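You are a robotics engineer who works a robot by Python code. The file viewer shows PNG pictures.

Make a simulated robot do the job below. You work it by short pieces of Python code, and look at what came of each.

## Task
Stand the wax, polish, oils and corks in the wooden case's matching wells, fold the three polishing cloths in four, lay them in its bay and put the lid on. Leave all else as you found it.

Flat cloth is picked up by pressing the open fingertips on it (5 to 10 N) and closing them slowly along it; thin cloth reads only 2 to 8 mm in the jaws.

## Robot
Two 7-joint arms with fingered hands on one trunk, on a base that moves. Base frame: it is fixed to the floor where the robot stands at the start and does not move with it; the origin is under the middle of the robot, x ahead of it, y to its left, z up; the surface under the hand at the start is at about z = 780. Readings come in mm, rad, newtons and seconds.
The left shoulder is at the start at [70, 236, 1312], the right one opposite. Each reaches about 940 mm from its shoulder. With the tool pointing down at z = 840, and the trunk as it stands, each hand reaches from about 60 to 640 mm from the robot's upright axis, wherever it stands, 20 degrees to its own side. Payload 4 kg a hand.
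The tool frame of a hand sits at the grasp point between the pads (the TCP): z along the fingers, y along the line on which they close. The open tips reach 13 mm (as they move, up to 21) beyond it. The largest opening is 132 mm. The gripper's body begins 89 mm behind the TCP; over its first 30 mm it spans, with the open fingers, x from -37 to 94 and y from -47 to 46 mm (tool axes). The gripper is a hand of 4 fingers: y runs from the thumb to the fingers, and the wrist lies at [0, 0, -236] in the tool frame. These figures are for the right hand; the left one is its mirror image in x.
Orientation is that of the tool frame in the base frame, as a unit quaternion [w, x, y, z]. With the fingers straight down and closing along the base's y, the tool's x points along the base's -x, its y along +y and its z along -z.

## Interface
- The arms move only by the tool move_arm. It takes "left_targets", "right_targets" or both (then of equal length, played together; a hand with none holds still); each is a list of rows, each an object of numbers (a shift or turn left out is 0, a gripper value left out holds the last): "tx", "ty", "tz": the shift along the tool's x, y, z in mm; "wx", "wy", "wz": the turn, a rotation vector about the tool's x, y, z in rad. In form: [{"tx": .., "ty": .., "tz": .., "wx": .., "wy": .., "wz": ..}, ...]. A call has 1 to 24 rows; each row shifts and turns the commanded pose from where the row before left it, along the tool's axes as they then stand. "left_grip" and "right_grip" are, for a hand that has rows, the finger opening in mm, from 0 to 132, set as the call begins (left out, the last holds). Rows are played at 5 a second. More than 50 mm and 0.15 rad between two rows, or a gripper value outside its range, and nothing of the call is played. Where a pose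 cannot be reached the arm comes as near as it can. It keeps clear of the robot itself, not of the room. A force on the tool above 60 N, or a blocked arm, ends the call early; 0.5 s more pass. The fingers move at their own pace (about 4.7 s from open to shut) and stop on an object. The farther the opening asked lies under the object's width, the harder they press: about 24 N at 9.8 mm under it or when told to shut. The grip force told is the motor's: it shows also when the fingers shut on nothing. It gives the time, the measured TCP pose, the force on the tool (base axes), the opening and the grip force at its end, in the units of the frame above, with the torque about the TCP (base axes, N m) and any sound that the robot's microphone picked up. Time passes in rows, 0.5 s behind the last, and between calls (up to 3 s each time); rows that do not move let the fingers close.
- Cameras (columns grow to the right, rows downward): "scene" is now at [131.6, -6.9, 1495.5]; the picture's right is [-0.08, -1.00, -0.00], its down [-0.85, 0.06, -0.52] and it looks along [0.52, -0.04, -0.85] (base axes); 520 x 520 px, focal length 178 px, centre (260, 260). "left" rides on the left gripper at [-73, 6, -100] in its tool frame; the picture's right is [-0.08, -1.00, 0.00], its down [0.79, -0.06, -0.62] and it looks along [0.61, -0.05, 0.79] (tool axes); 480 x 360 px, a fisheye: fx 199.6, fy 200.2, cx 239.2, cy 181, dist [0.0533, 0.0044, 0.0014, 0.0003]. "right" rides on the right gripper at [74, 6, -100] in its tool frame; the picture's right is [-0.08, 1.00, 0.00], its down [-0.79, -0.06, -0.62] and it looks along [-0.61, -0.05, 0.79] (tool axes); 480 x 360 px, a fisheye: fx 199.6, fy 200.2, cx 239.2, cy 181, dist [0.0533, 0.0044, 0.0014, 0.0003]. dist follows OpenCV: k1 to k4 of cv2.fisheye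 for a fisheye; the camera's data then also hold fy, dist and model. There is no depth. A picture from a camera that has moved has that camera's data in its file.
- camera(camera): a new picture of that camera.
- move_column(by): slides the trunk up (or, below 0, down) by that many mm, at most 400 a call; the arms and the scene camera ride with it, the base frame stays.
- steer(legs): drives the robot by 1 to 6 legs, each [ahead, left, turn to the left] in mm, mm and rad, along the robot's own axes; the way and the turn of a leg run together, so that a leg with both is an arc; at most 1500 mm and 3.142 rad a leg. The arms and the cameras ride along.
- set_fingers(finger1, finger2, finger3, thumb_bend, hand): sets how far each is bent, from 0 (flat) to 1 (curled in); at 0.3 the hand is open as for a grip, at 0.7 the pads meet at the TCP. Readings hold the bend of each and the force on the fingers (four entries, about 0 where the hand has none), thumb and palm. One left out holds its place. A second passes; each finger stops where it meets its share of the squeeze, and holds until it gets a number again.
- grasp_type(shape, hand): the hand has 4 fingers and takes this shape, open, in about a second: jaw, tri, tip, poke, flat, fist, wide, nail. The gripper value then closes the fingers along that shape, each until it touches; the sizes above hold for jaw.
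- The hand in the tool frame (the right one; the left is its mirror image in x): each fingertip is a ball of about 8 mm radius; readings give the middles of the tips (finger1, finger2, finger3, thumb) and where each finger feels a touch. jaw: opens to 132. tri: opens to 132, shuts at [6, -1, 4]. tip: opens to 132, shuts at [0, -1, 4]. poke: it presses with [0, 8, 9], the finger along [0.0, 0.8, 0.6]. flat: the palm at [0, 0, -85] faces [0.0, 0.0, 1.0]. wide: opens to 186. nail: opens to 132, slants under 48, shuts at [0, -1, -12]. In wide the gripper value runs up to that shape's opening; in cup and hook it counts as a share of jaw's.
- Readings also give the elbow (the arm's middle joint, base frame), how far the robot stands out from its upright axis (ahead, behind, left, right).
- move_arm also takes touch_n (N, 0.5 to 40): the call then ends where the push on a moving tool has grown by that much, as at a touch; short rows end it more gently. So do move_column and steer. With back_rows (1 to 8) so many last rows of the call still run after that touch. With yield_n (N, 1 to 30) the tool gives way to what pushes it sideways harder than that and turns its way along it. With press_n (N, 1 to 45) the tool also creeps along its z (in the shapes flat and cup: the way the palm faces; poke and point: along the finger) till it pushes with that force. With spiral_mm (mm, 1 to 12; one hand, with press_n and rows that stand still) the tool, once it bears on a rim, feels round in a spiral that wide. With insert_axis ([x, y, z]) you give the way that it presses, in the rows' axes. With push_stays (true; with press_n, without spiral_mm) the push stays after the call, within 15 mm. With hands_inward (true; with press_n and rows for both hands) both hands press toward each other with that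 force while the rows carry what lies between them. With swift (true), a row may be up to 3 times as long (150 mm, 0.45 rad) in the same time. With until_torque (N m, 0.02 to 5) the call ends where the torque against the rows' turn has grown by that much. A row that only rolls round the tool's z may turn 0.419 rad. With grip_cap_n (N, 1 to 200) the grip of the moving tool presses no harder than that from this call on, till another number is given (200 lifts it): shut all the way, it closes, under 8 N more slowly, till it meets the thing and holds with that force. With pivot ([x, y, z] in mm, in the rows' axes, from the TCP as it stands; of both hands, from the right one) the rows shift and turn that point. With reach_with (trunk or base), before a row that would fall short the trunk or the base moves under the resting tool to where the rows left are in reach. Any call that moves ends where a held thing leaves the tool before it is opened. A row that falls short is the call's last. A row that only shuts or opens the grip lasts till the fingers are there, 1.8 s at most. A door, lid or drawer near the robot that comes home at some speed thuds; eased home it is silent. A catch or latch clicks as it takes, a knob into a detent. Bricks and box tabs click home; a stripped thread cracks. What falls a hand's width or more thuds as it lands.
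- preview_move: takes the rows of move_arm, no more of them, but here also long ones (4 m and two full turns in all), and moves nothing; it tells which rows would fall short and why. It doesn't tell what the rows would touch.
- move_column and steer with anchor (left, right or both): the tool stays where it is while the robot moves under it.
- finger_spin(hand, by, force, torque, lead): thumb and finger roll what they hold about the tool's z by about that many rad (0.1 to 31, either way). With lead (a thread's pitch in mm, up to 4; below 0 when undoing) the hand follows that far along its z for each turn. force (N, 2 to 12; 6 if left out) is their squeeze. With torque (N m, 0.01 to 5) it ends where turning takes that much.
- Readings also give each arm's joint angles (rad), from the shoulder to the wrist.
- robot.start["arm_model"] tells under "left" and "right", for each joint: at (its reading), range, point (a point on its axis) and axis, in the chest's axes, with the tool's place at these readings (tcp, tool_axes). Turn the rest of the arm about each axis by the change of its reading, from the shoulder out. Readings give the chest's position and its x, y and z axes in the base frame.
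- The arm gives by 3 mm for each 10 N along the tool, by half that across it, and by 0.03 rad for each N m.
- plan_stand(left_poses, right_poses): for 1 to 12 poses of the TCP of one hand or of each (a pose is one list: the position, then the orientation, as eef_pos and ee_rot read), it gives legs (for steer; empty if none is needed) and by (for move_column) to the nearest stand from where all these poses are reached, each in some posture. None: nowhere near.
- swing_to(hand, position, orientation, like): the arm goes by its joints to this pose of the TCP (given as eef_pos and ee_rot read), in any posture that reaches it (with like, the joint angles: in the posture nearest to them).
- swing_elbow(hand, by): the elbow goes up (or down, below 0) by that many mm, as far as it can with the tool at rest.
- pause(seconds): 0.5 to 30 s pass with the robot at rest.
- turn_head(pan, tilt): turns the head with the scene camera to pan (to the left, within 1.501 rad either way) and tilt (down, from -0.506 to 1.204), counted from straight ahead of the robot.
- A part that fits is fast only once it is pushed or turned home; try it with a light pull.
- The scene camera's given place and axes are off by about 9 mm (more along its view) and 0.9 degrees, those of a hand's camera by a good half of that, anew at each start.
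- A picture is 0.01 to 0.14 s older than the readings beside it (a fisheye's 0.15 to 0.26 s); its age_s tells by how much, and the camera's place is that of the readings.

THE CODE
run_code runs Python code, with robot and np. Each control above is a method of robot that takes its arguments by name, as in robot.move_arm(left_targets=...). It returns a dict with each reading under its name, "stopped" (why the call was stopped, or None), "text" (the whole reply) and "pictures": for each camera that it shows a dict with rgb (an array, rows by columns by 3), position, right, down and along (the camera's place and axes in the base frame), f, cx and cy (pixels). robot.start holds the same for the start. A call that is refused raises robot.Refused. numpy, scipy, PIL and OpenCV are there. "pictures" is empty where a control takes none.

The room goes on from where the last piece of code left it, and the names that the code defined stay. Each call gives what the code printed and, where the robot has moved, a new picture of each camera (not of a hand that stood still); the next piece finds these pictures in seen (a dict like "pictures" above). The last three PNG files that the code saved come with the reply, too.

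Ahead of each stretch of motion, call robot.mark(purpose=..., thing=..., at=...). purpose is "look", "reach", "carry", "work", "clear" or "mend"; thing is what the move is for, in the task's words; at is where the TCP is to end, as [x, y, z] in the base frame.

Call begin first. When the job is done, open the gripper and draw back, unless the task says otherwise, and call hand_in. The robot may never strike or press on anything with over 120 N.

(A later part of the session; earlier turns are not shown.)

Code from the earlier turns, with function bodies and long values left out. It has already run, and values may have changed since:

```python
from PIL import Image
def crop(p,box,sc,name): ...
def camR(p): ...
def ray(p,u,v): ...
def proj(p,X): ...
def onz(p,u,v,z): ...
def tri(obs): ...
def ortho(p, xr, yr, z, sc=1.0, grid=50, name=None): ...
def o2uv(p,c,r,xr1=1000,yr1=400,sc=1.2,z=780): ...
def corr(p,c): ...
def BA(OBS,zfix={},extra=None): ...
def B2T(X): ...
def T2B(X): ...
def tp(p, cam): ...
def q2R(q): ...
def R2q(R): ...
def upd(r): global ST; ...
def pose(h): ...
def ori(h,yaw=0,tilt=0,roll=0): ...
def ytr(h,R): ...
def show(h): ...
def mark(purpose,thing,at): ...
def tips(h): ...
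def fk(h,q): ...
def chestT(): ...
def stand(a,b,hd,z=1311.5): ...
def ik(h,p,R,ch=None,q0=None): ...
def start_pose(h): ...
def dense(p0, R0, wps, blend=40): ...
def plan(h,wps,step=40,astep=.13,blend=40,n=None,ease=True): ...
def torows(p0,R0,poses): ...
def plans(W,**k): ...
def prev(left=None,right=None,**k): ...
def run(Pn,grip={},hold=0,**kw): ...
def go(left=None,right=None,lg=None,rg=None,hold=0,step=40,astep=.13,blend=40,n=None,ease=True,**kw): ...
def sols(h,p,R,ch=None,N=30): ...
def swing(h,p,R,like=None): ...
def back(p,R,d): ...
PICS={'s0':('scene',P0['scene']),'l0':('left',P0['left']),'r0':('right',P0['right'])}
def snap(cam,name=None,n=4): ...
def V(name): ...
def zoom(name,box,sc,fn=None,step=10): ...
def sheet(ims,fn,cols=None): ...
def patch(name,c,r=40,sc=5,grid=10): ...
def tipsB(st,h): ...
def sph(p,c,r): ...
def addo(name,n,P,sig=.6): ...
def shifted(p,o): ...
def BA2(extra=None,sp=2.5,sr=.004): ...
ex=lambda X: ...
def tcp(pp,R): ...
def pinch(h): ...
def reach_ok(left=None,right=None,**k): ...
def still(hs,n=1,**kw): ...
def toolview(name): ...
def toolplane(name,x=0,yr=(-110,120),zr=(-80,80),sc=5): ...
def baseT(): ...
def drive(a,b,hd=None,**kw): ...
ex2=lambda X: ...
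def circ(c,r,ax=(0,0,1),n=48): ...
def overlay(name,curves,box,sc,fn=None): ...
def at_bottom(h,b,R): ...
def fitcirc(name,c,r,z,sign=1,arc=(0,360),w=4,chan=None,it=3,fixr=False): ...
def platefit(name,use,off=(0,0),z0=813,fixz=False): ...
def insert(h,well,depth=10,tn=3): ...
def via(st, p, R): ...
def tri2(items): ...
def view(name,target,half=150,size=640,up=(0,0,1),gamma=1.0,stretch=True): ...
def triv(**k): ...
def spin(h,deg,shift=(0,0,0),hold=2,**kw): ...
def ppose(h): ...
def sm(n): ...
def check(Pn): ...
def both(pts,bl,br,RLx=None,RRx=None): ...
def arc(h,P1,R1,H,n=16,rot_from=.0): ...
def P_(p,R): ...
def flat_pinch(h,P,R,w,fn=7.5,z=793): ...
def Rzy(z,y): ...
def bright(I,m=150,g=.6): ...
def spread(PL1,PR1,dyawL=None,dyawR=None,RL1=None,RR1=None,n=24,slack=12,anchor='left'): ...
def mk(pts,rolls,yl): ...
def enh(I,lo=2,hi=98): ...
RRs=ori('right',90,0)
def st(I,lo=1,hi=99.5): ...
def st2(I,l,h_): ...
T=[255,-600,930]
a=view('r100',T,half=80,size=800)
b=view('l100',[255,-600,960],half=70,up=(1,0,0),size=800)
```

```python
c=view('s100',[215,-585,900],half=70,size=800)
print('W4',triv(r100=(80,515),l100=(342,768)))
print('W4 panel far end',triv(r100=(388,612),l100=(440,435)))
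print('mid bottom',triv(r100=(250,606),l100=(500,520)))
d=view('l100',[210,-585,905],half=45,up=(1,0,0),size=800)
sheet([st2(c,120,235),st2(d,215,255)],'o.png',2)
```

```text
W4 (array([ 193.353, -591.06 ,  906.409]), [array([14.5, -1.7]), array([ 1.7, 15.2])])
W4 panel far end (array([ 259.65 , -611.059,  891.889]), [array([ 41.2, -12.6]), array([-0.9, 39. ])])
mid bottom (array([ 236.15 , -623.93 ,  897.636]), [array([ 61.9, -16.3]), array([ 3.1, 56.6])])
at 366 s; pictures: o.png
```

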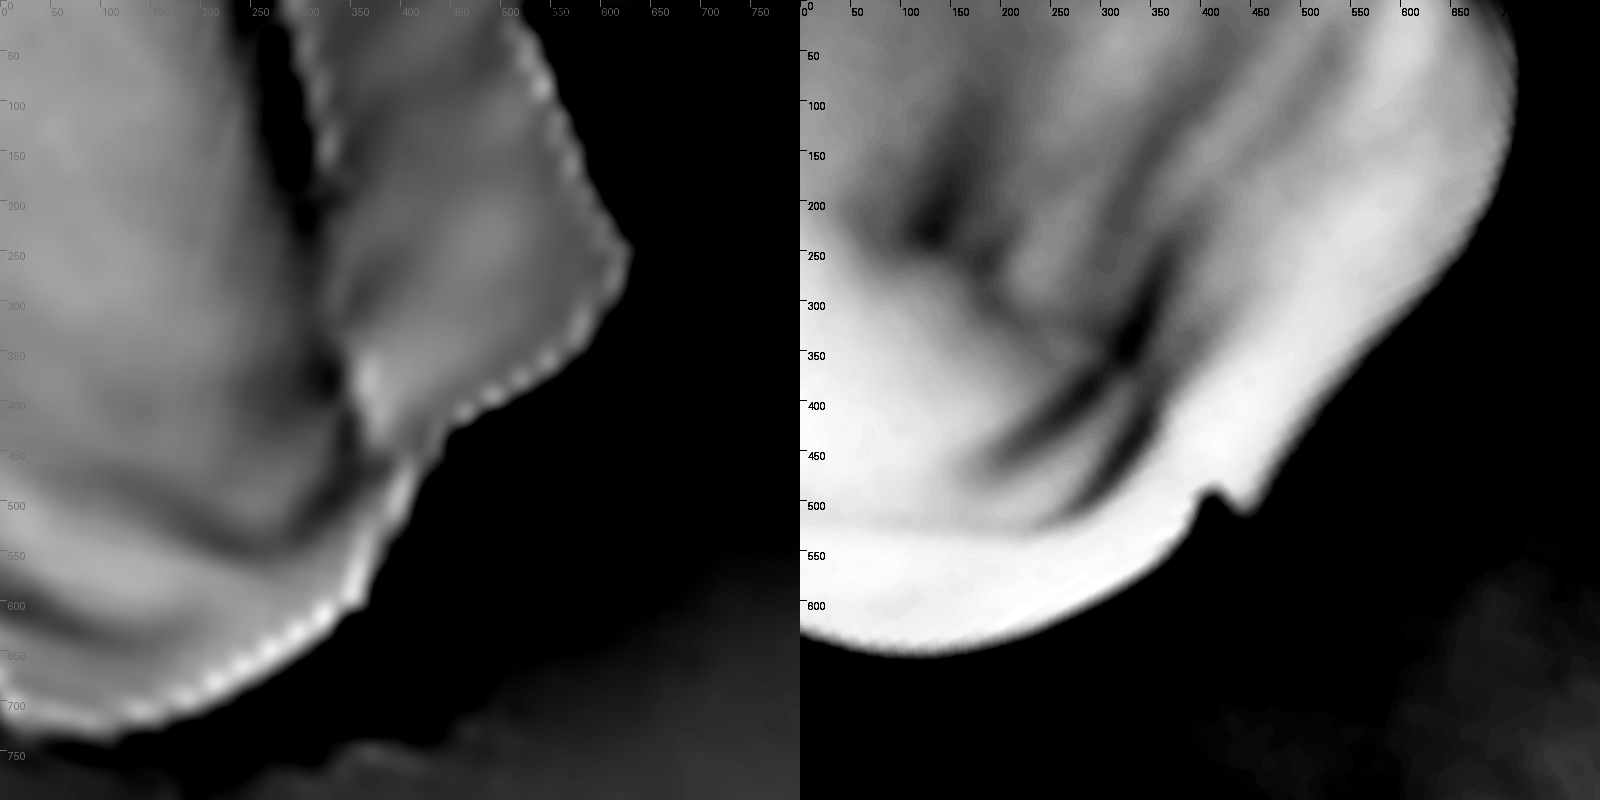

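```python
RLp=ori('left',87,0); Rb=ori('right',52,65)
W=dict(left=[P_([235,-555,1135],ori('left',56,0)),P_([235,-555,1135],RLp)],right=[P_([212,-720,955],ori('right',72,58)),P_([203,-668,948],Rb)])
if reach_ok(**W):
    mark('reach','white cloth',[258,-602,918])
    go(**W,hold=5,rg=30)
```

```text
left pos [ 236.4 -554.  1136.8] ytr [86.9  0.3  0.1] F [-0.2  0.2 -0.8] w 0.0 gf 15.2 elbow [  65. -319. 1499.] q [ 2.21  0.37 -2.02  1.77 -1.27  0.54  2.86] stop None
   err [ 0.4  1.1 -2.7] 0.007
right pos [ 200.3 -669.2  950.4] ytr [51.6 64.9  0.3] F [-0.5 -0.3  0.4] w 30.6 gf 0.1 elbow [   -3. -1150.  1210.] q [ 1.17  0.93 -2.04  2.18  0.32 -0.42 -0.52] stop None
   err [0.6 1.4 0.5] 0.003
   left joints allow a turn about the tool's z of: [6.109, -0.175] | right joints allow a turn about the tool's z of: [3.665, -2.618]
at 369 s; pictures: scene, right, left
```

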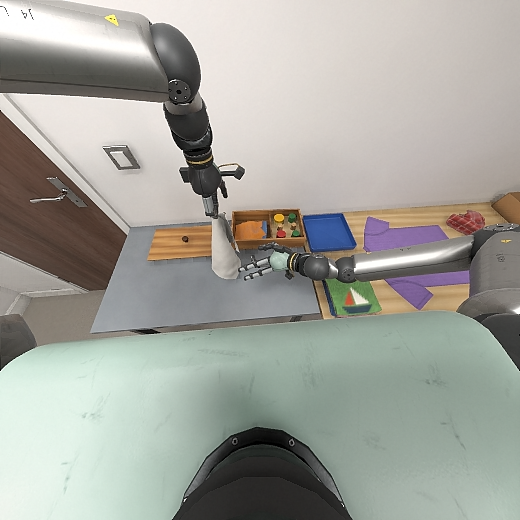

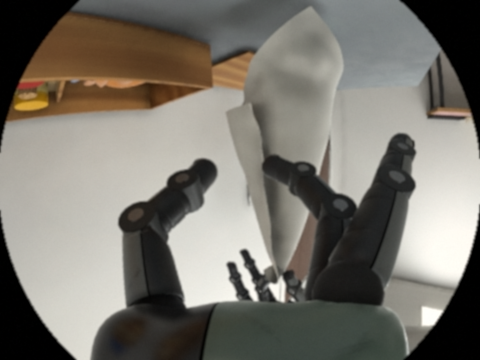

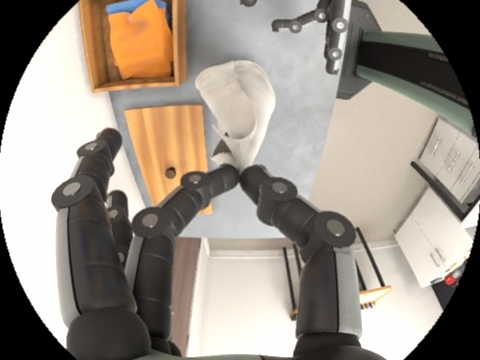

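```python
snap('right','r101',6); snap('left','l101',4); snap('scene','s101',6)
T=[245,-605,925]
sheet([st(view('r101',T,half=80)),st(view('l101',T,half=80,up=(1,0,0)),20),st(view('s101',T,half=100))],'o.png',3)
```

```text
at 370 s; pictures: o.png
```

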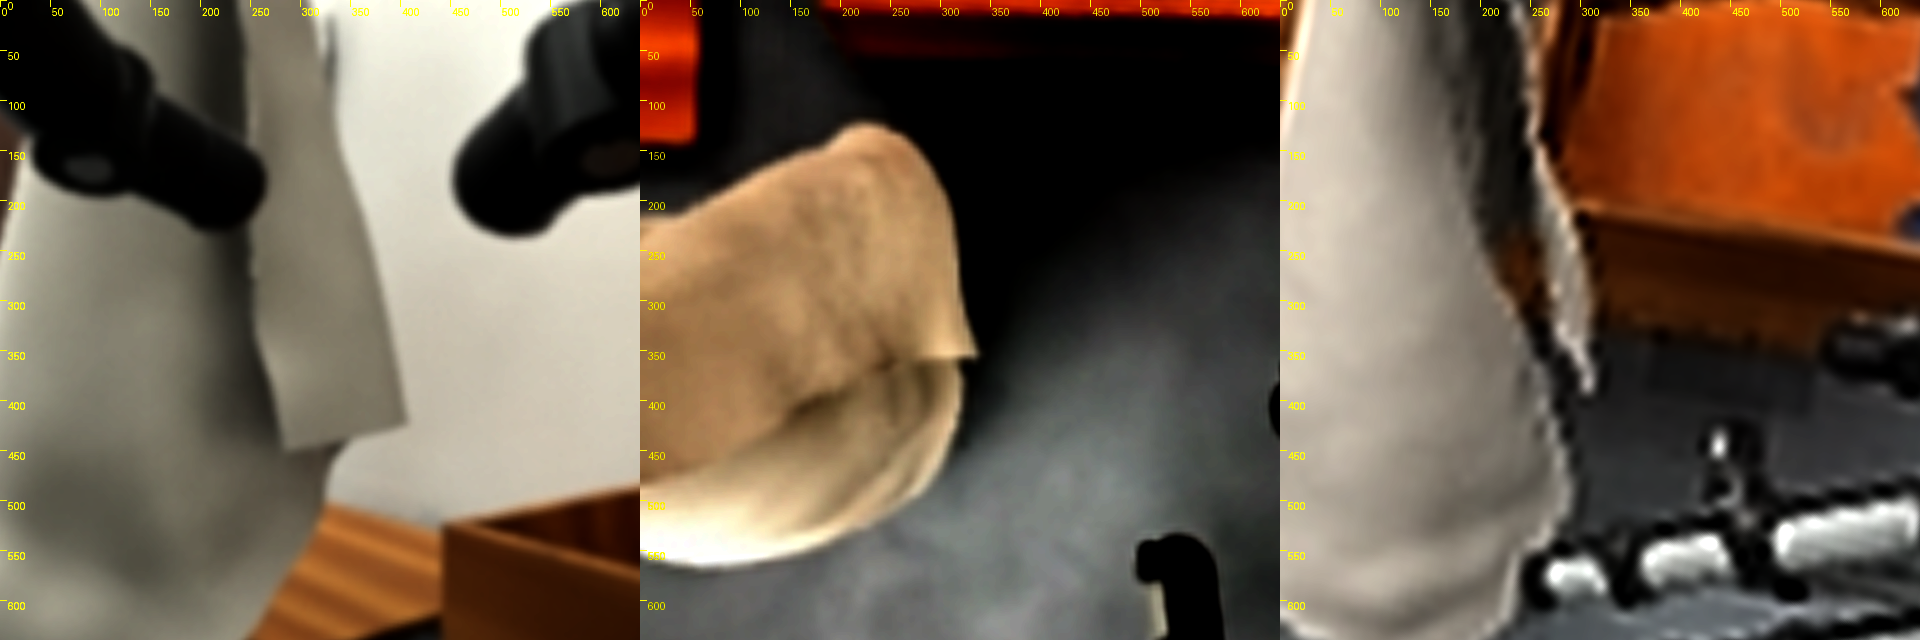

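```python
print('W4',triv(r101=(287,452),l101=(338,357),s101=(310,390)))
print('W4 rl',triv(r101=(287,452),l101=(338,357)))
print('W4 rs',triv(r101=(287,452),s101=(310,390)))
print('bottom far',triv(r101=(408,423),l101=(290,160)))
for v,u in ((268,370),(253,300),(247,200)):
    best=None
    for t in np.linspace(0,1,41):
        p=np.array([338,357])*(1-t)+np.array([240,364])*t if t<=1 else None
        X,res=triv(r101=(v,u),l101=tuple(p)); e=sum(np.linalg.norm(x) for x in res)
        if best is None or e<best[0]: best=(e,X.round(1),p)
    print(best)
print(ppose('right')[0],tips('right'))
```

```text
W4 (array([ 236.334, -604.892,  894.029]), [array([ 4.7, -4.9]), array([-10. ,  -2.4]), array([6.2, 7.4])])
W4 rl (array([ 234.797, -606.946,  893.235]), [array([4.5, 0.1]), array([-2.3,  3.2])])
W4 rs (array([ 238.372, -601.939,  892.83 ]), [array([ 4.4, -2.3]), array([-2.1,  3.2])])
bottom far (array([ 288.965, -593.308,  894.549]), [array([ 5.4, -0.2]), array([-3.9,  4.2])])
(np.float64(0.523606797749979), array([ 234.9, -596.6,  912.5]), array([291.45 , 360.325]))
(np.float64(0.660555127546399), array([ 234.5, -590.5,  930.1]), array([259.6, 362.6]))
(np.float64(2.4083765827592556), array([ 234. , -589.1,  955.8]), array([240., 364.]))
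[ 203. -668.  948.] [[ 106.363 -622.054  934.647]
 [ 184.63  -650.967  948.243]
 [ 118.333 -607.093  976.248]
 [ 221.212 -681.298  949.633]]
at 370 s; pictures: none, as the robot has not moved
```

```python
Rb=ori('right',50,65)
W=dict(right=[P_([208,-630,925],Rb),P_([222,-601,910],Rb),P_([252,-599,909],Rb)])
if reach_ok(**W):
    go(**W,hold=3,rg=22,step=13,blend=15)
    snap('right','r102',4); snap('left','l102',4); snap('scene','s102',4)
    T=[248,-599,912]
    sheet([st(view('r102',T,half=60)),st(view('l102',T,half=70,up=(1,0,0)),2),st(view('s102',T,half=90))],'o.png',3)
```

```text
right pos [ 248.5 -600.5  911.7] ytr [50.2 65.1 -0.1] F [-0.6 -0.4  0.3] w 20.9 gf 0.0 elbow [   47. -1078.  1172.] q [ 1.12  0.66 -1.99  1.92  0.33 -0.47 -0.45] stop None
   err [-0.1  1.   0.8] 0.003
   right joints allow a turn about the tool's z of: [4.538, -2.793]
at 374 s; pictures: scene, right, o.png
```

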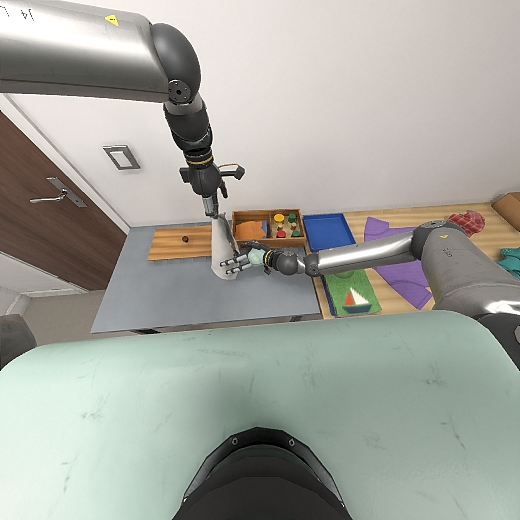

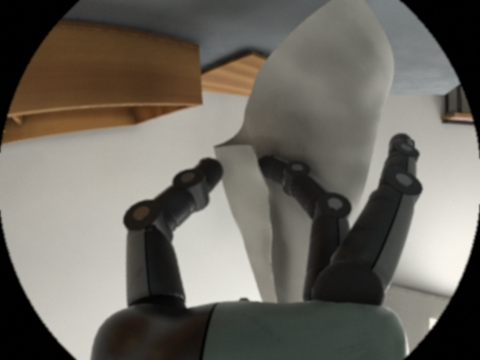

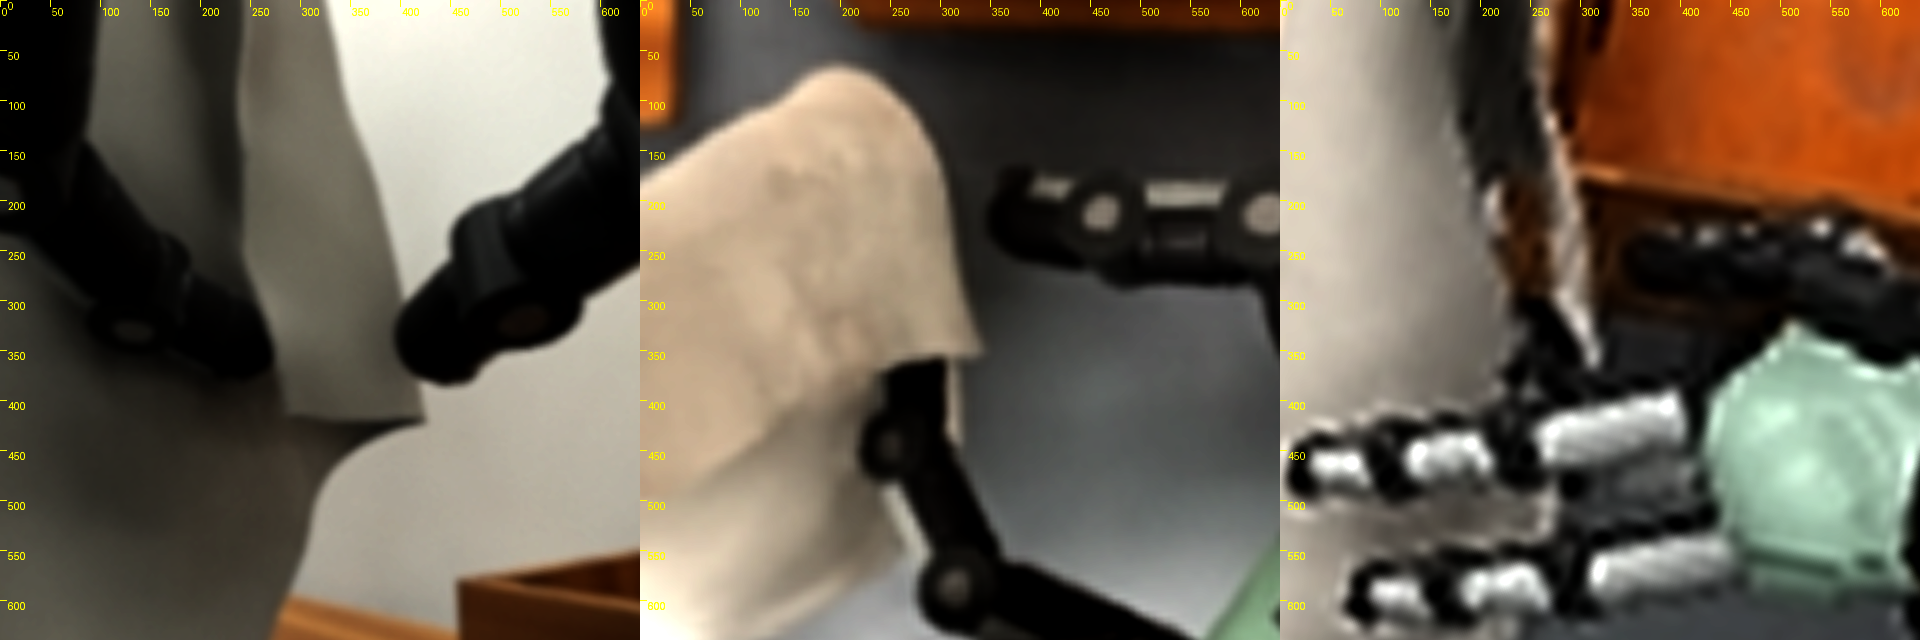

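```python
r=still(['right'],5,grip={'right':0},grip_cap_n=13); print(r['right_fingertips'])
snap('right','r103',4); snap('left','l103',4); snap('scene','s103',4)
sheet([st(view('r103',T,half=60)),st(view('l103',T,half=70,up=(1,0,0)),2),st(view('s103',T,half=90))],'o.png',3)
```

```text
right pos [ 248.5 -600.5  911.8] ytr [50.2 65.1 -0.1] F [-0.5 -0.3  0.4] w 0.0 gf 13.1 elbow [   47. -1078.  1172.] q [ 1.12  0.66 -1.99  1.92  0.33 -0.47 -0.45] stop None
   err [-0.1  1.   0.9] 0.003
   right joints allow a turn about the tool's z of: [4.538, -2.793]
[[22.9, 88.9, -1.1], [0.0, 6.5, 6.2], [-22.9, 79.6, 3.0], [-0.2, -10.2, 4.6]]
at 378 s; pictures: scene, right, o.png
```

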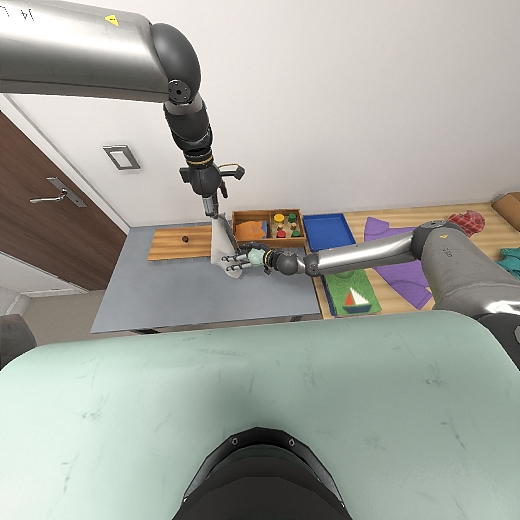

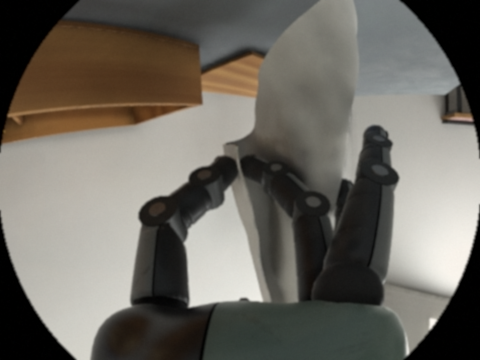

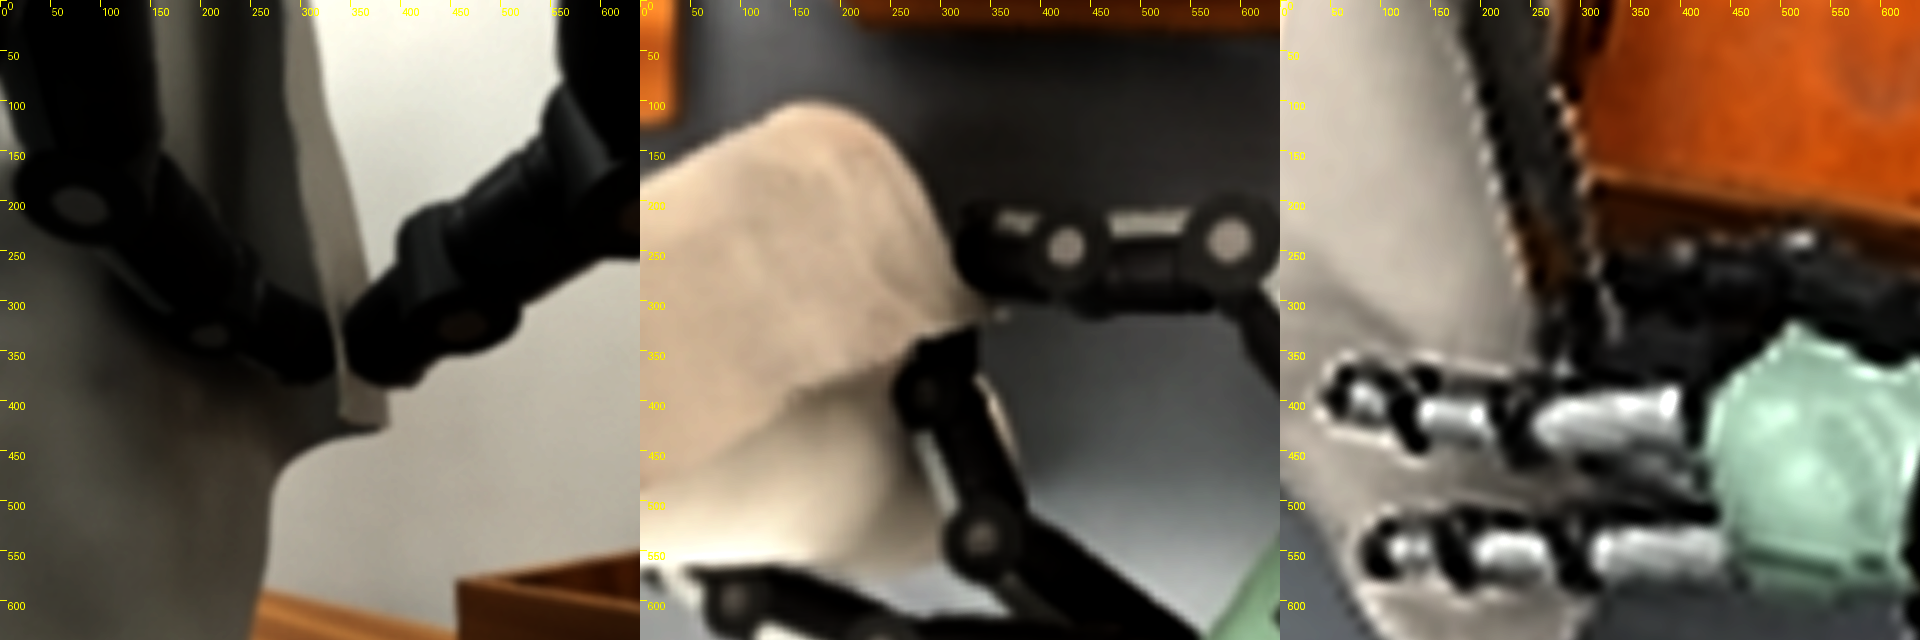

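```python
RLw=ori('left',88,-38); print(RLw.apply([0,0,1]).round(2))
Pn=spread([170,-515,1070],[170,-755,1070],RL1=RLw,RR1=RRs,n=20,slack=14)
t=robot.preview_move(**{h+'_targets':torows(*start_pose(h),Pn[h]) for h in Pn})['text']; print(t[:400])
if t.startswith('every row'):
    mark('work','white cloth',[170,-755,1074])
    r=run(Pn,hold=4); print(r['left_fingertips'],r['right_fingertips'])
    snap('right','r104',4); snap('left','l104',4); snap('scene','s104',4)
    view('s104',[170,-635,950],half=220,size=800).save('o.png')
```

```text
[-0.02 -0.62 -0.79]
230.87009334255487
every row is in reach
left fingertips at the last pose, as now bent (base frame): [[737.0, -215.0, 1081.0], [664.0, -219.0, 1066.0], [734.0, -177.0, 1055.0], [648.0, -222.0, 1068.0]]
right fingertips at the last pose, as now bent (base frame): [[655.0, -497.0, 1075.0], [726.0, -449.0, 1068.0], [651.0, -450.0, 1071.0], [742.0, -444.0, 1070.0]]
left pos [ 171.4 -510.7 1070.8] ytr [ 88.6 -37.7   0.3] F [ 0.2 -1.5  0.1] w 0.0 gf 15.2 elbow [ -37. -123. 1369.] q [ 1.96  1.09 -2.01  2.12 -0.81  0.44  2.7 ] stop None
   err [ 0.3  1.6 -2.7] 0.011
right pos [ 169.2 -752.2 1075.2] ytr [89.8  0.3 -0.1] F [ 0.3  2.1 -0.4] w 0.0 gf 13.3 elbow [   78. -1020.  1459.] q [ 2.08  0.48 -1.93  2.06 -1.25  0.34 -0.  ] stop None
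   err [0.2 2.8 0.7] 0.007
   left joints allow a turn about the tool's z of: [5.76, -0.349] | right joints allow a turn about the tool's z of: [2.967, -3.142]
[[-22.8, 76.3, 3.5], [0.5, 5.1, 5.4], [23.0, 84.8, 0.9], [-0.1, -10.8, 3.2]] [[22.9, 88.9, -1.1], [0.0, 6.5, 6.2], [-22.8, 77.6, 3.8], [-0.2, -10.2, 4.6]]
at 385 s; pictures: scene, right, left, o.png
```

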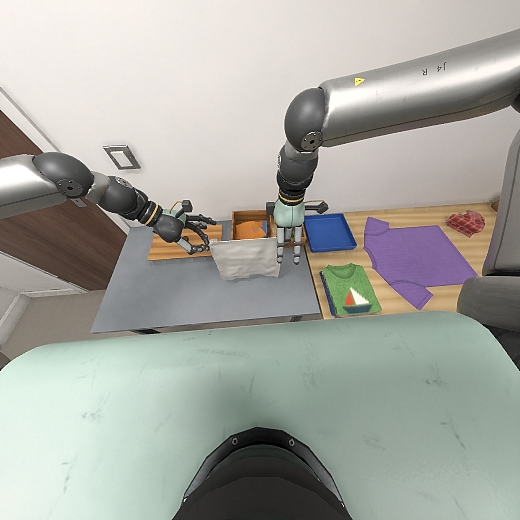

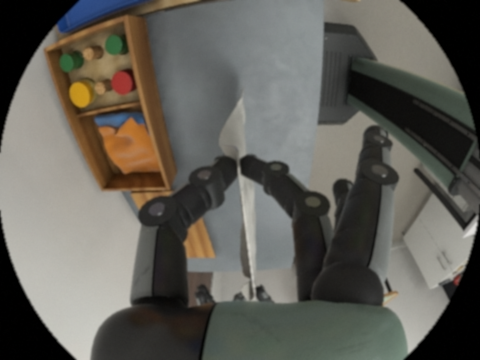

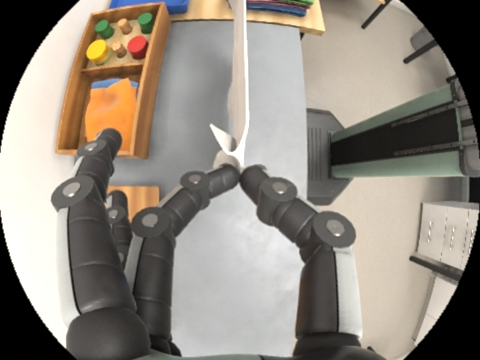

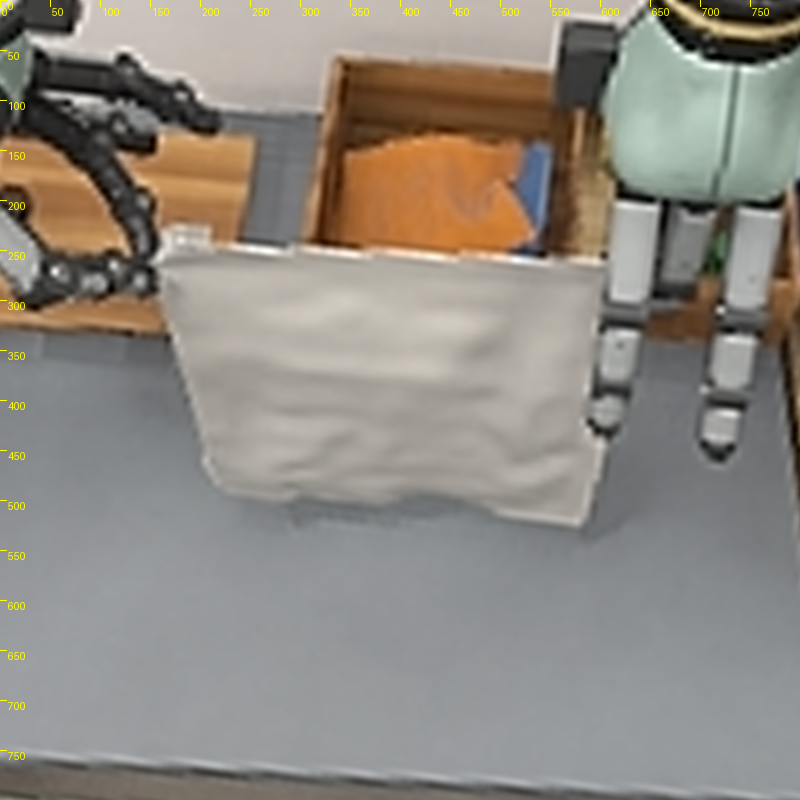

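```python
pts=[(70,1062),(-22,1042),(-22,992),(60,938),(160,866),(235,821),(264,808)]
rr=[8,15,14,14,12,12,12]; rl=[0,0,0,-4,-10,-14,-14]
W=dict(left=[P_([a,-516,z+4],ori('left',88,-38,r)) for (a,z),r in zip(pts,rl)],right=[P_([a,-753,z],ori('right',90,0,r)) for (a,z),r in zip(pts,rr)])
if reach_ok(**W):
    mark('carry','white cloth',[264,-753,812])
    r=go(**W,hold=2,step=36); print(r['left_fingertips'],r['right_fingertips'])
    snap('scene','s105');snap('left','l105');snap('right','r105')
    sheet([Image.fromarray(PICS[n][1]['rgb']).resize((960,720)) for n in ('l105','r105')],'h.png',2)
    sheet([ortho(V(n),(-30,330),(-850,-430),781,sc=1.5,grid=50) for n in ('s105','l105','r105')],'o.png',3)
```

```text
PREVIEW: left hand would fall short: row 4, 5, 6 (row 4: joint 4 at its end (1 is at the shoulder); short by 13.0 mm and 0.0 rad; another posture of the arm reaches the last pose; with reach_with the robot looks for a place from which the rows are in reach)
left fingertips at the last pose, as now bent (base frame): [[821.0, -176.0, 838.0], [753.0, -189.0, 809.0], [816.0, -136.0, 813.0], [737.0, -195.0, 808.0]]
right fingertips at the last pose, as now bent (base frame): [[747.0, -464.0, 832.0], [814.0, -417.0, 808.0], [742.0, -417.0, 825.0], [831.0, -412.0, 806.0]]
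at 386 s; pictures: scene
```

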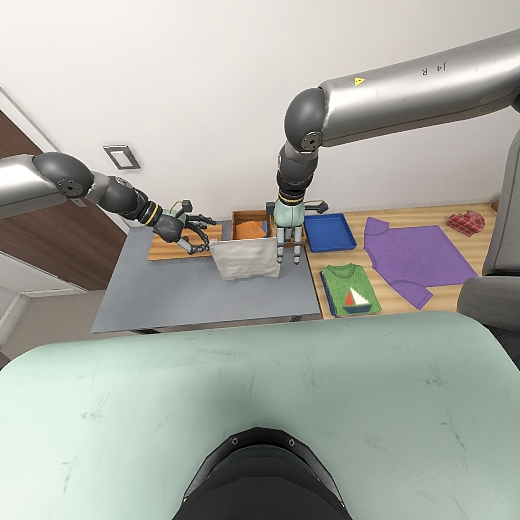

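```python
rl=[8,16,15,6,-6,-13,-14]
W=dict(left=[P_([a,-516,z+4],ori('left',88,-38,r)) for (a,z),r in zip(pts,rl)],right=[P_([a,-753,z],ori('right',90,0,r)) for (a,z),r in zip(pts,rr)])
if reach_ok(**W):
    mark('carry','white cloth',[264,-753,812])
    r=go(**W,hold=2,step=36); print(r['left_fingertips'],r['right_fingertips'])
    snap('scene','s105');snap('left','l105');snap('right','r105')
    sheet([Image.fromarray(PICS[n][1]['rgb']).resize((960,720)) for n in ('l105','r105')],'h.png',2)
    sheet([ortho(V(n),(-30,330),(-850,-430),781,sc=1.5,grid=50) for n in ('s105','l105','r105')],'o.png',3)
```

```text
left pos [ 263.2 -512.9  812.2] ytr [ 87.9 -38.1 -13.9] F [-0.2  0.3  0.1] w 0.0 gf 15.0 elbow [  29. -176. 1237.] q [ 1.33  0.84 -2.08  1.63 -0.27  0.13  2.36] stop None
   err [-0.7  0.2 -3.4] 0.002
right pos [ 264.4 -751.3  812.9] ytr [90.   0.  12.2] F [0.3 0.2 0. ] w 0.0 gf 13.1 elbow [ 136. -910. 1275.] q [ 1.52  0.14 -2.21  1.14 -1.06  0.39 -0.51] stop None
   err [0.4 1.7 0.3] 0.003
   left joints allow a turn about the tool's z of: [5.585, -0.698] | right joints allow a turn about the tool's z of: [3.84, -2.618]
[[-22.8, 76.3, 3.5], [0.5, 5.1, 5.4], [23.0, 84.8, 0.9], [-0.1, -10.8, 3.2]] [[22.9, 88.9, -1.1], [0.0, 6.5, 6.2], [-22.8, 77.6, 3.8], [-0.2, -10.2, 4.6]]
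at 391 s; pictures: scene, right, left, h.png, o.png
```

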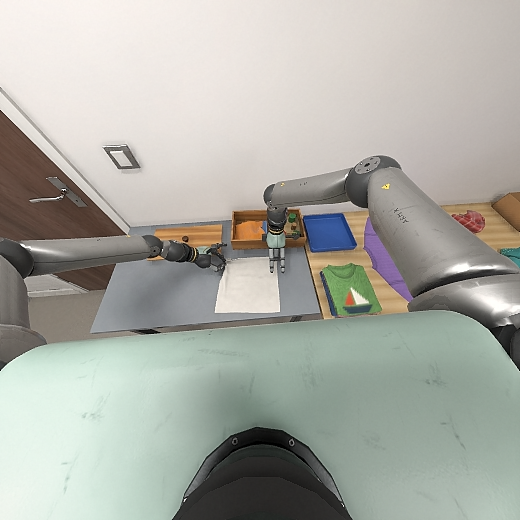

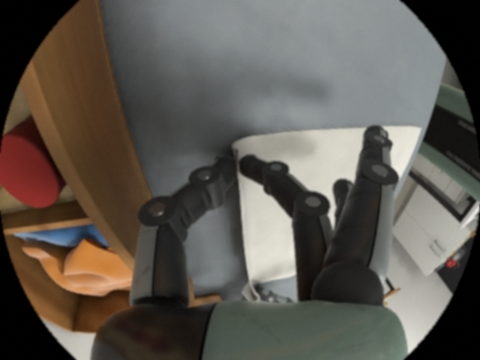

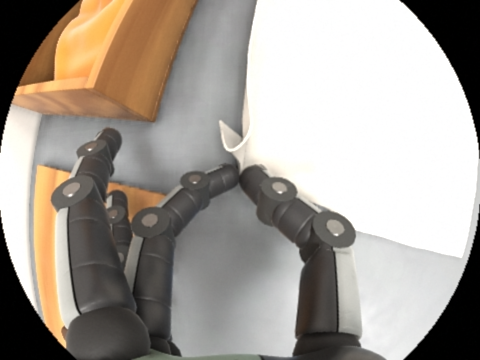

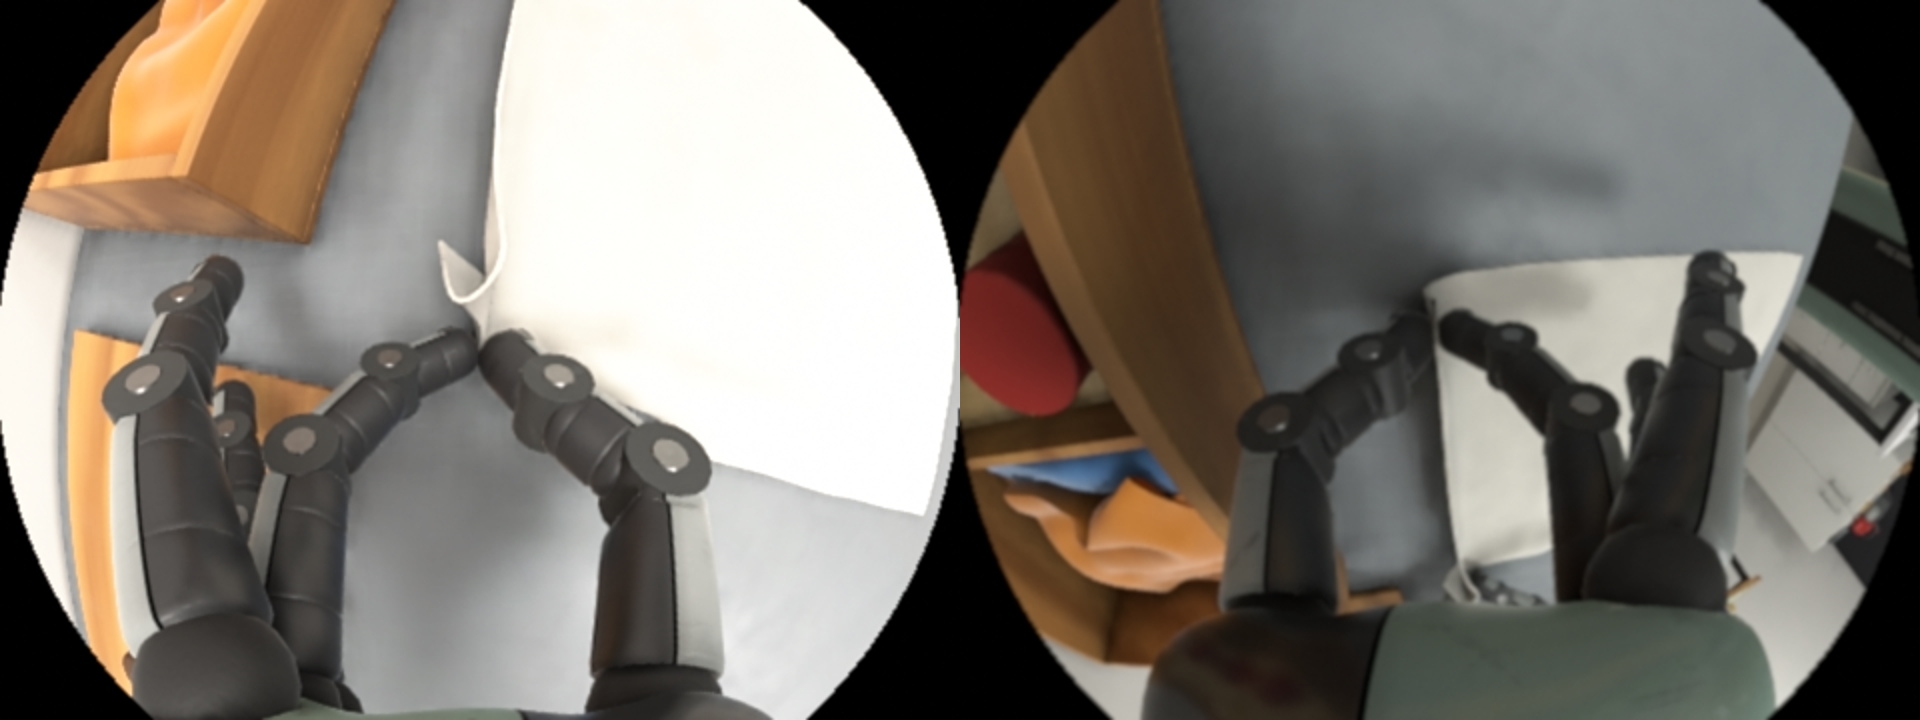

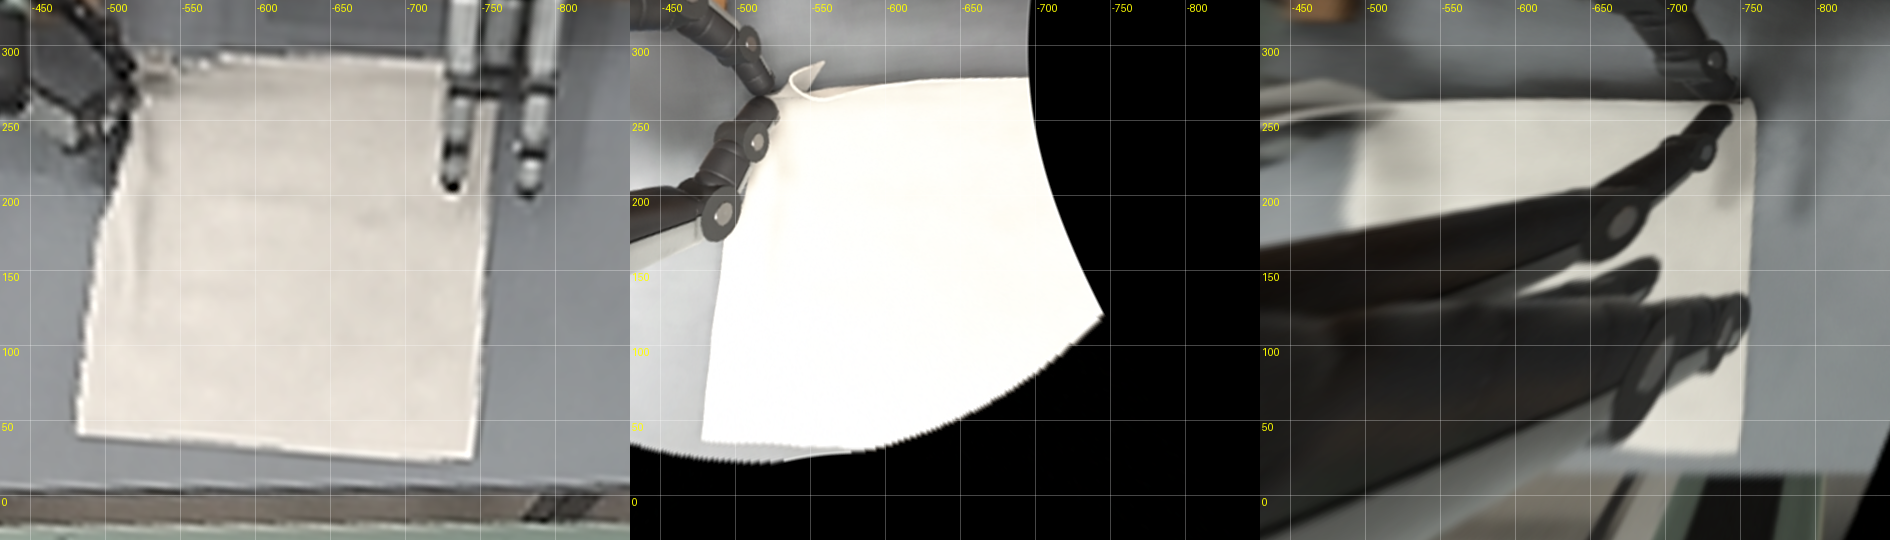

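```python
RL1=ori('left',84.5,-38,-16); RR1=ori('right',86.5,0,0)
Pn={'left':arc('left',[74,-499.5,804],RL1,70,n=16),'right':arc('right',[54,-736.5,800],RR1,78,n=16)}
print([round(float(np.linalg.norm(Pn['left'][i][0]-Pn['right'][i][0]))) for i in range(16)], np.linalg.norm(pose('left')[0]-pose('right')[0]))
t=robot.preview_move(**{h+'_targets':torows(*start_pose(h),Pn[h]) for h in Pn})['text']; print(t[:300])
if t.startswith('every row'):
    mark('work','white cloth',[54,-736.5,804])
    run(Pn,hold=2)
    snap('scene','s106');snap('left','l106');snap('right','r106')
    sheet([Image.fromarray(PICS[n][1]['rgb']).resize((960,720)) for n in ('l106','r106')],'h.png',2)
    sheet([ortho(V(n),(-30,240),(-820,-430),784,sc=1.6,grid=50) for n in ('s106','l106','r106')],'o.png',3)
```

```text
[240, 240, 240, 240, 240, 240, 240, 240, 240, 240, 240, 240, 241, 241, 241, 241] 238.37757864362996
every row is in reach
left fingertips at the last pose, as now bent (base frame): [[635.0, -224.0, 832.0], [568.0, -234.0, 802.0], [633.0, -184.0, 808.0], [551.0, -240.0, 800.0]]
right fingertips at the last pose, as now bent (base frame): [[537.0, -511.0, 805.0], [610.0, -468.0, 797.0], [536.0, -46
left pos [  72.7 -496.5  804.6] ytr [ 85.  -38.  -15.6] F [-0.1  0.  -0.1] w 0.0 gf 15.4 elbow [ -75. -108. 1232.] q [ 1.16  1.17 -2.17  2.1  -0.11 -0.15  2.06] stop None
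   err [-1.3  0.1 -3. ] 0.007
right pos [  52.9 -735.4  804. ] ytr [86.7 -0.1  0.1] F [0.2 0.3 0.1] w 0.0 gf 12.9 elbow [ 125. -971. 1259.] q [ 1.47  0.31 -2.17  2.06 -1.04 -0.37  0.16] stop None
   err [-0.1  1.1 -0.5] 0.004
   left joints allow a turn about the tool's z of: [5.061, -0.873] | right joints allow a turn about the tool's z of: [2.967, -3.316]
at 395 s; pictures: scene, right, left, h.png, o.png
```

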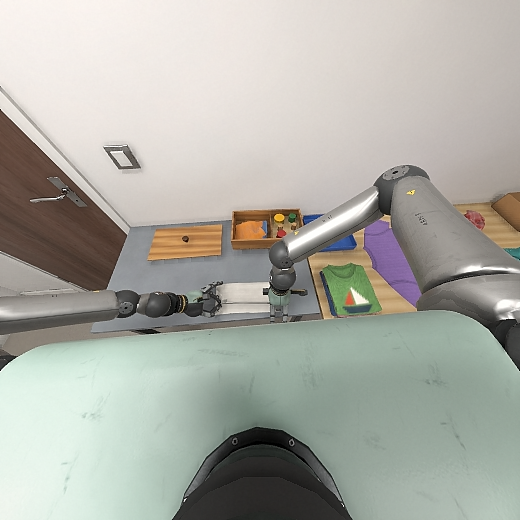

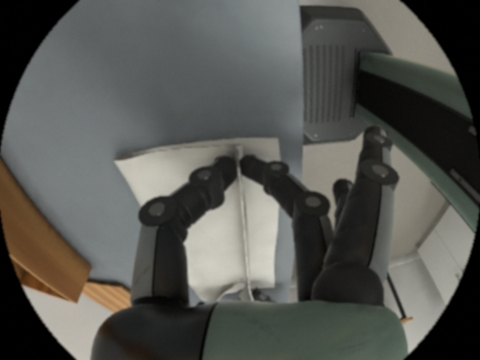

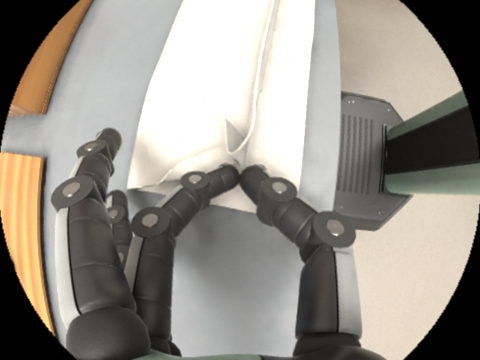

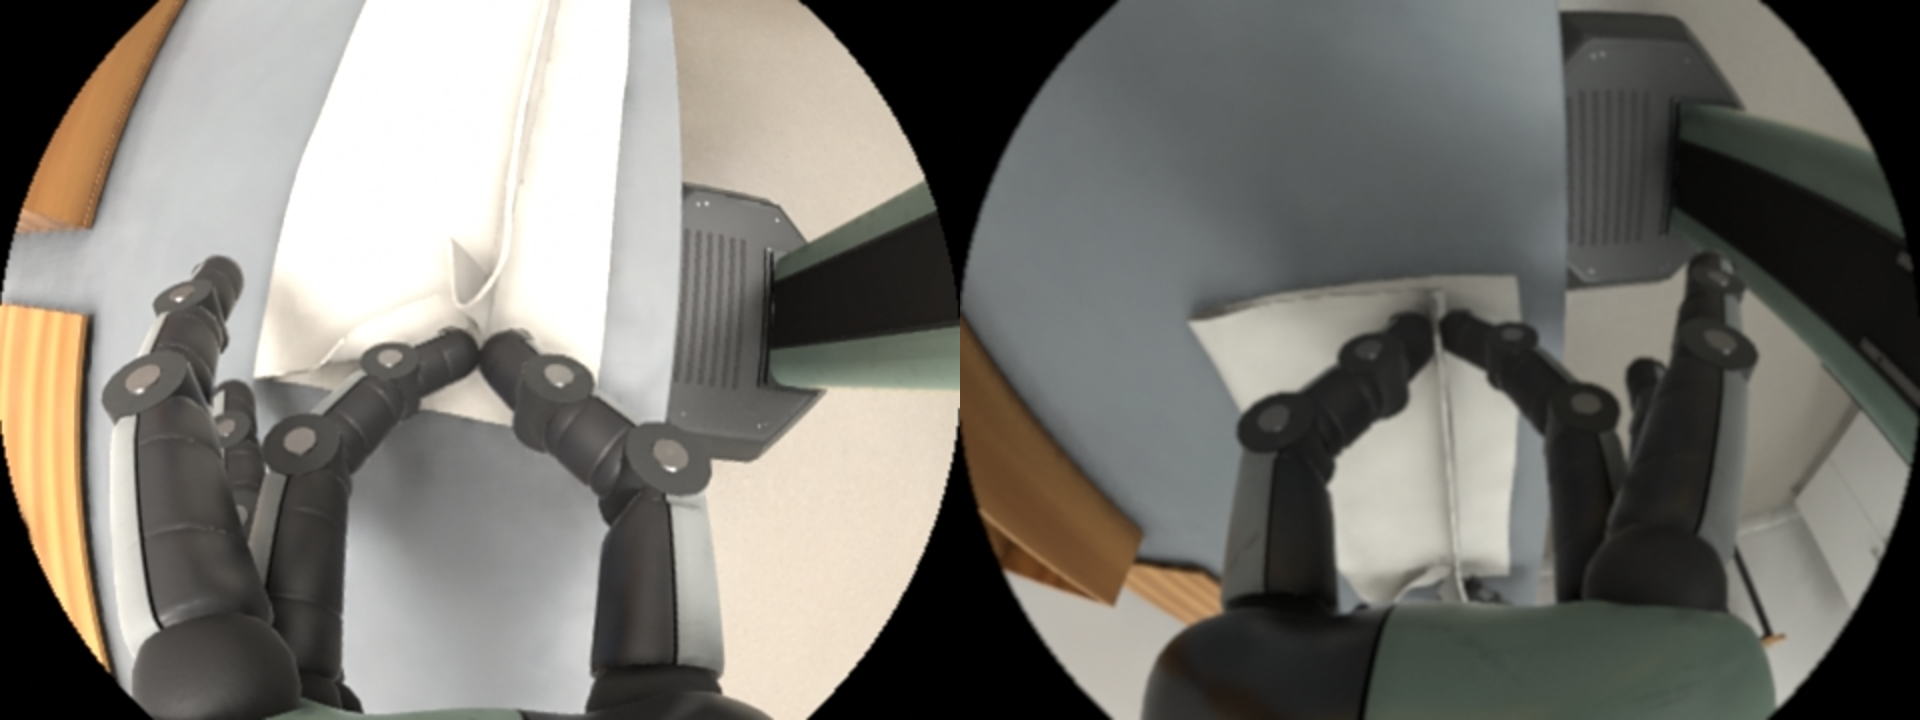

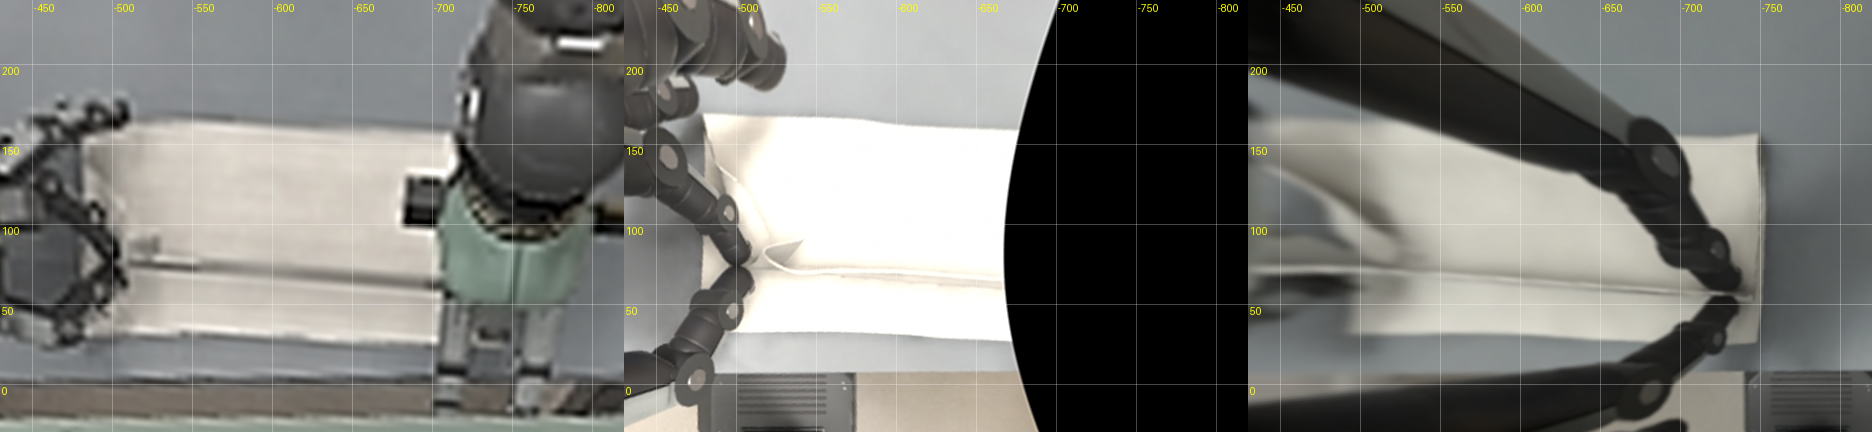

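```python
mark('work','white cloth',[66,-497,806])
go(left=[P_([66,-498.5,802],RL1)],right=[P_([53,-736.5,799],RR1)],n=2,ease=False)
mark('clear','white cloth',[100,-330,930])
go(left=[P_([52,-497,802],RL1)],right=[P_([40,-736,799],RR1)],lg=30,rg=30,n=4,ease=False)
Rc=ori('right',-3,0,0)
W=dict(left=[P_([30,-494,803],RL1),P_([20,-470,845],RL1),P_([90,-350,925],ori('left',50,-20,-5))],
       right=[P_([22,-735,801],RR1),P_([20,-725,850],ori('right',72,0)),P_([95,-625,880],Rc)])
if reach_ok(**W):
    go(**W,hold=2,rg=46)
    snap('scene','s107');snap('left','l107');snap('right','r107')
    sheet([ortho(V(n),(-10,230),(-800,-440),784,sc=1.8,grid=50) for n in ('s107','l107','r107')],'o.png',3)
```

```text
left pos [  65.1 -495.4  802.9] ytr [ 85.  -38.  -15.6] F [-0.  -0.1  0.1] w 0.0 gf 15.2 elbow [ -79. -106. 1231.] q [ 1.15  1.18 -2.17  2.11 -0.1  -0.15  2.04] stop None
   err [-0.9  0.2 -2.7] 0.007
right pos [  51.4 -735.3  803.6] ytr [86.7 -0.1  0.1] F [0.3 0.4 0. ] w 0.0 gf 12.8 elbow [ 125. -971. 1259.] q [ 1.47  0.31 -2.17  2.06 -1.04 -0.37  0.16] stop None
   err [-0.6  1.1  0.1] 0.004
   left joints allow a turn about the tool's z of: [5.061, -0.873] | right joints allow a turn about the tool's z of: [2.967, -3.316]
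left pos [  51.  -493.8  802.6] ytr [ 85.  -38.  -15.6] F [-0.2  0.3  0. ] w 31.0 gf 0.0 elbow [ -87. -103. 1231.] q [ 1.13  1.2  -2.18  2.14 -0.08 -0.17  2.01] stop None
   err [-1.   0.4 -3. ] 0.007
right pos [  38.9 -734.5  803.6] ytr [86.7 -0.1  0.1] F [0.3 0.1 0. ] w 31.1 gf 0.0 elbow [ 125. -968. 1255.] q [ 1.46  0.3  -2.17  2.09 -1.05 -0.4   0.2 ] stop None
   err [-0.1  1.4  0.1] 0.004
   left joints allow a turn about the tool's z of: [5.061, -1.047] | right joints allow a turn about the tool's z of: [2.793, -3.316]
left pos [  90.7 -348.9  926.4] ytr [ 50.1 -20.   -5. ] F [ 0.3 -0.2 -0.5] w 31.1 gf 0.1 elbow [ -88.  -92. 1303.] q [ 1.61  1.29 -1.9   2.07 -1.2   0.21  1.65] stop None
   err [-0.8  0.3 -2.9] 0.002
right pos [  94.9 -622.7  885. ] ytr [-2.8 -0.1  0. ] F [0.1 0.1 0. ] w 45.5 gf 0.0 elbow [ 139. -883. 1302.] q [ 1.59  0.07 -1.94  1.89 -1.21 -0.1   1.85] stop None
   err [-0.1  1.3  0.5] 0.005
   left joints allow a turn about the tool's z of: [4.712, -1.222] | right joints allow a turn about the tool's z of: [1.222, -5.061]
at 400 s; pictures: scene, right, left, o.png
```

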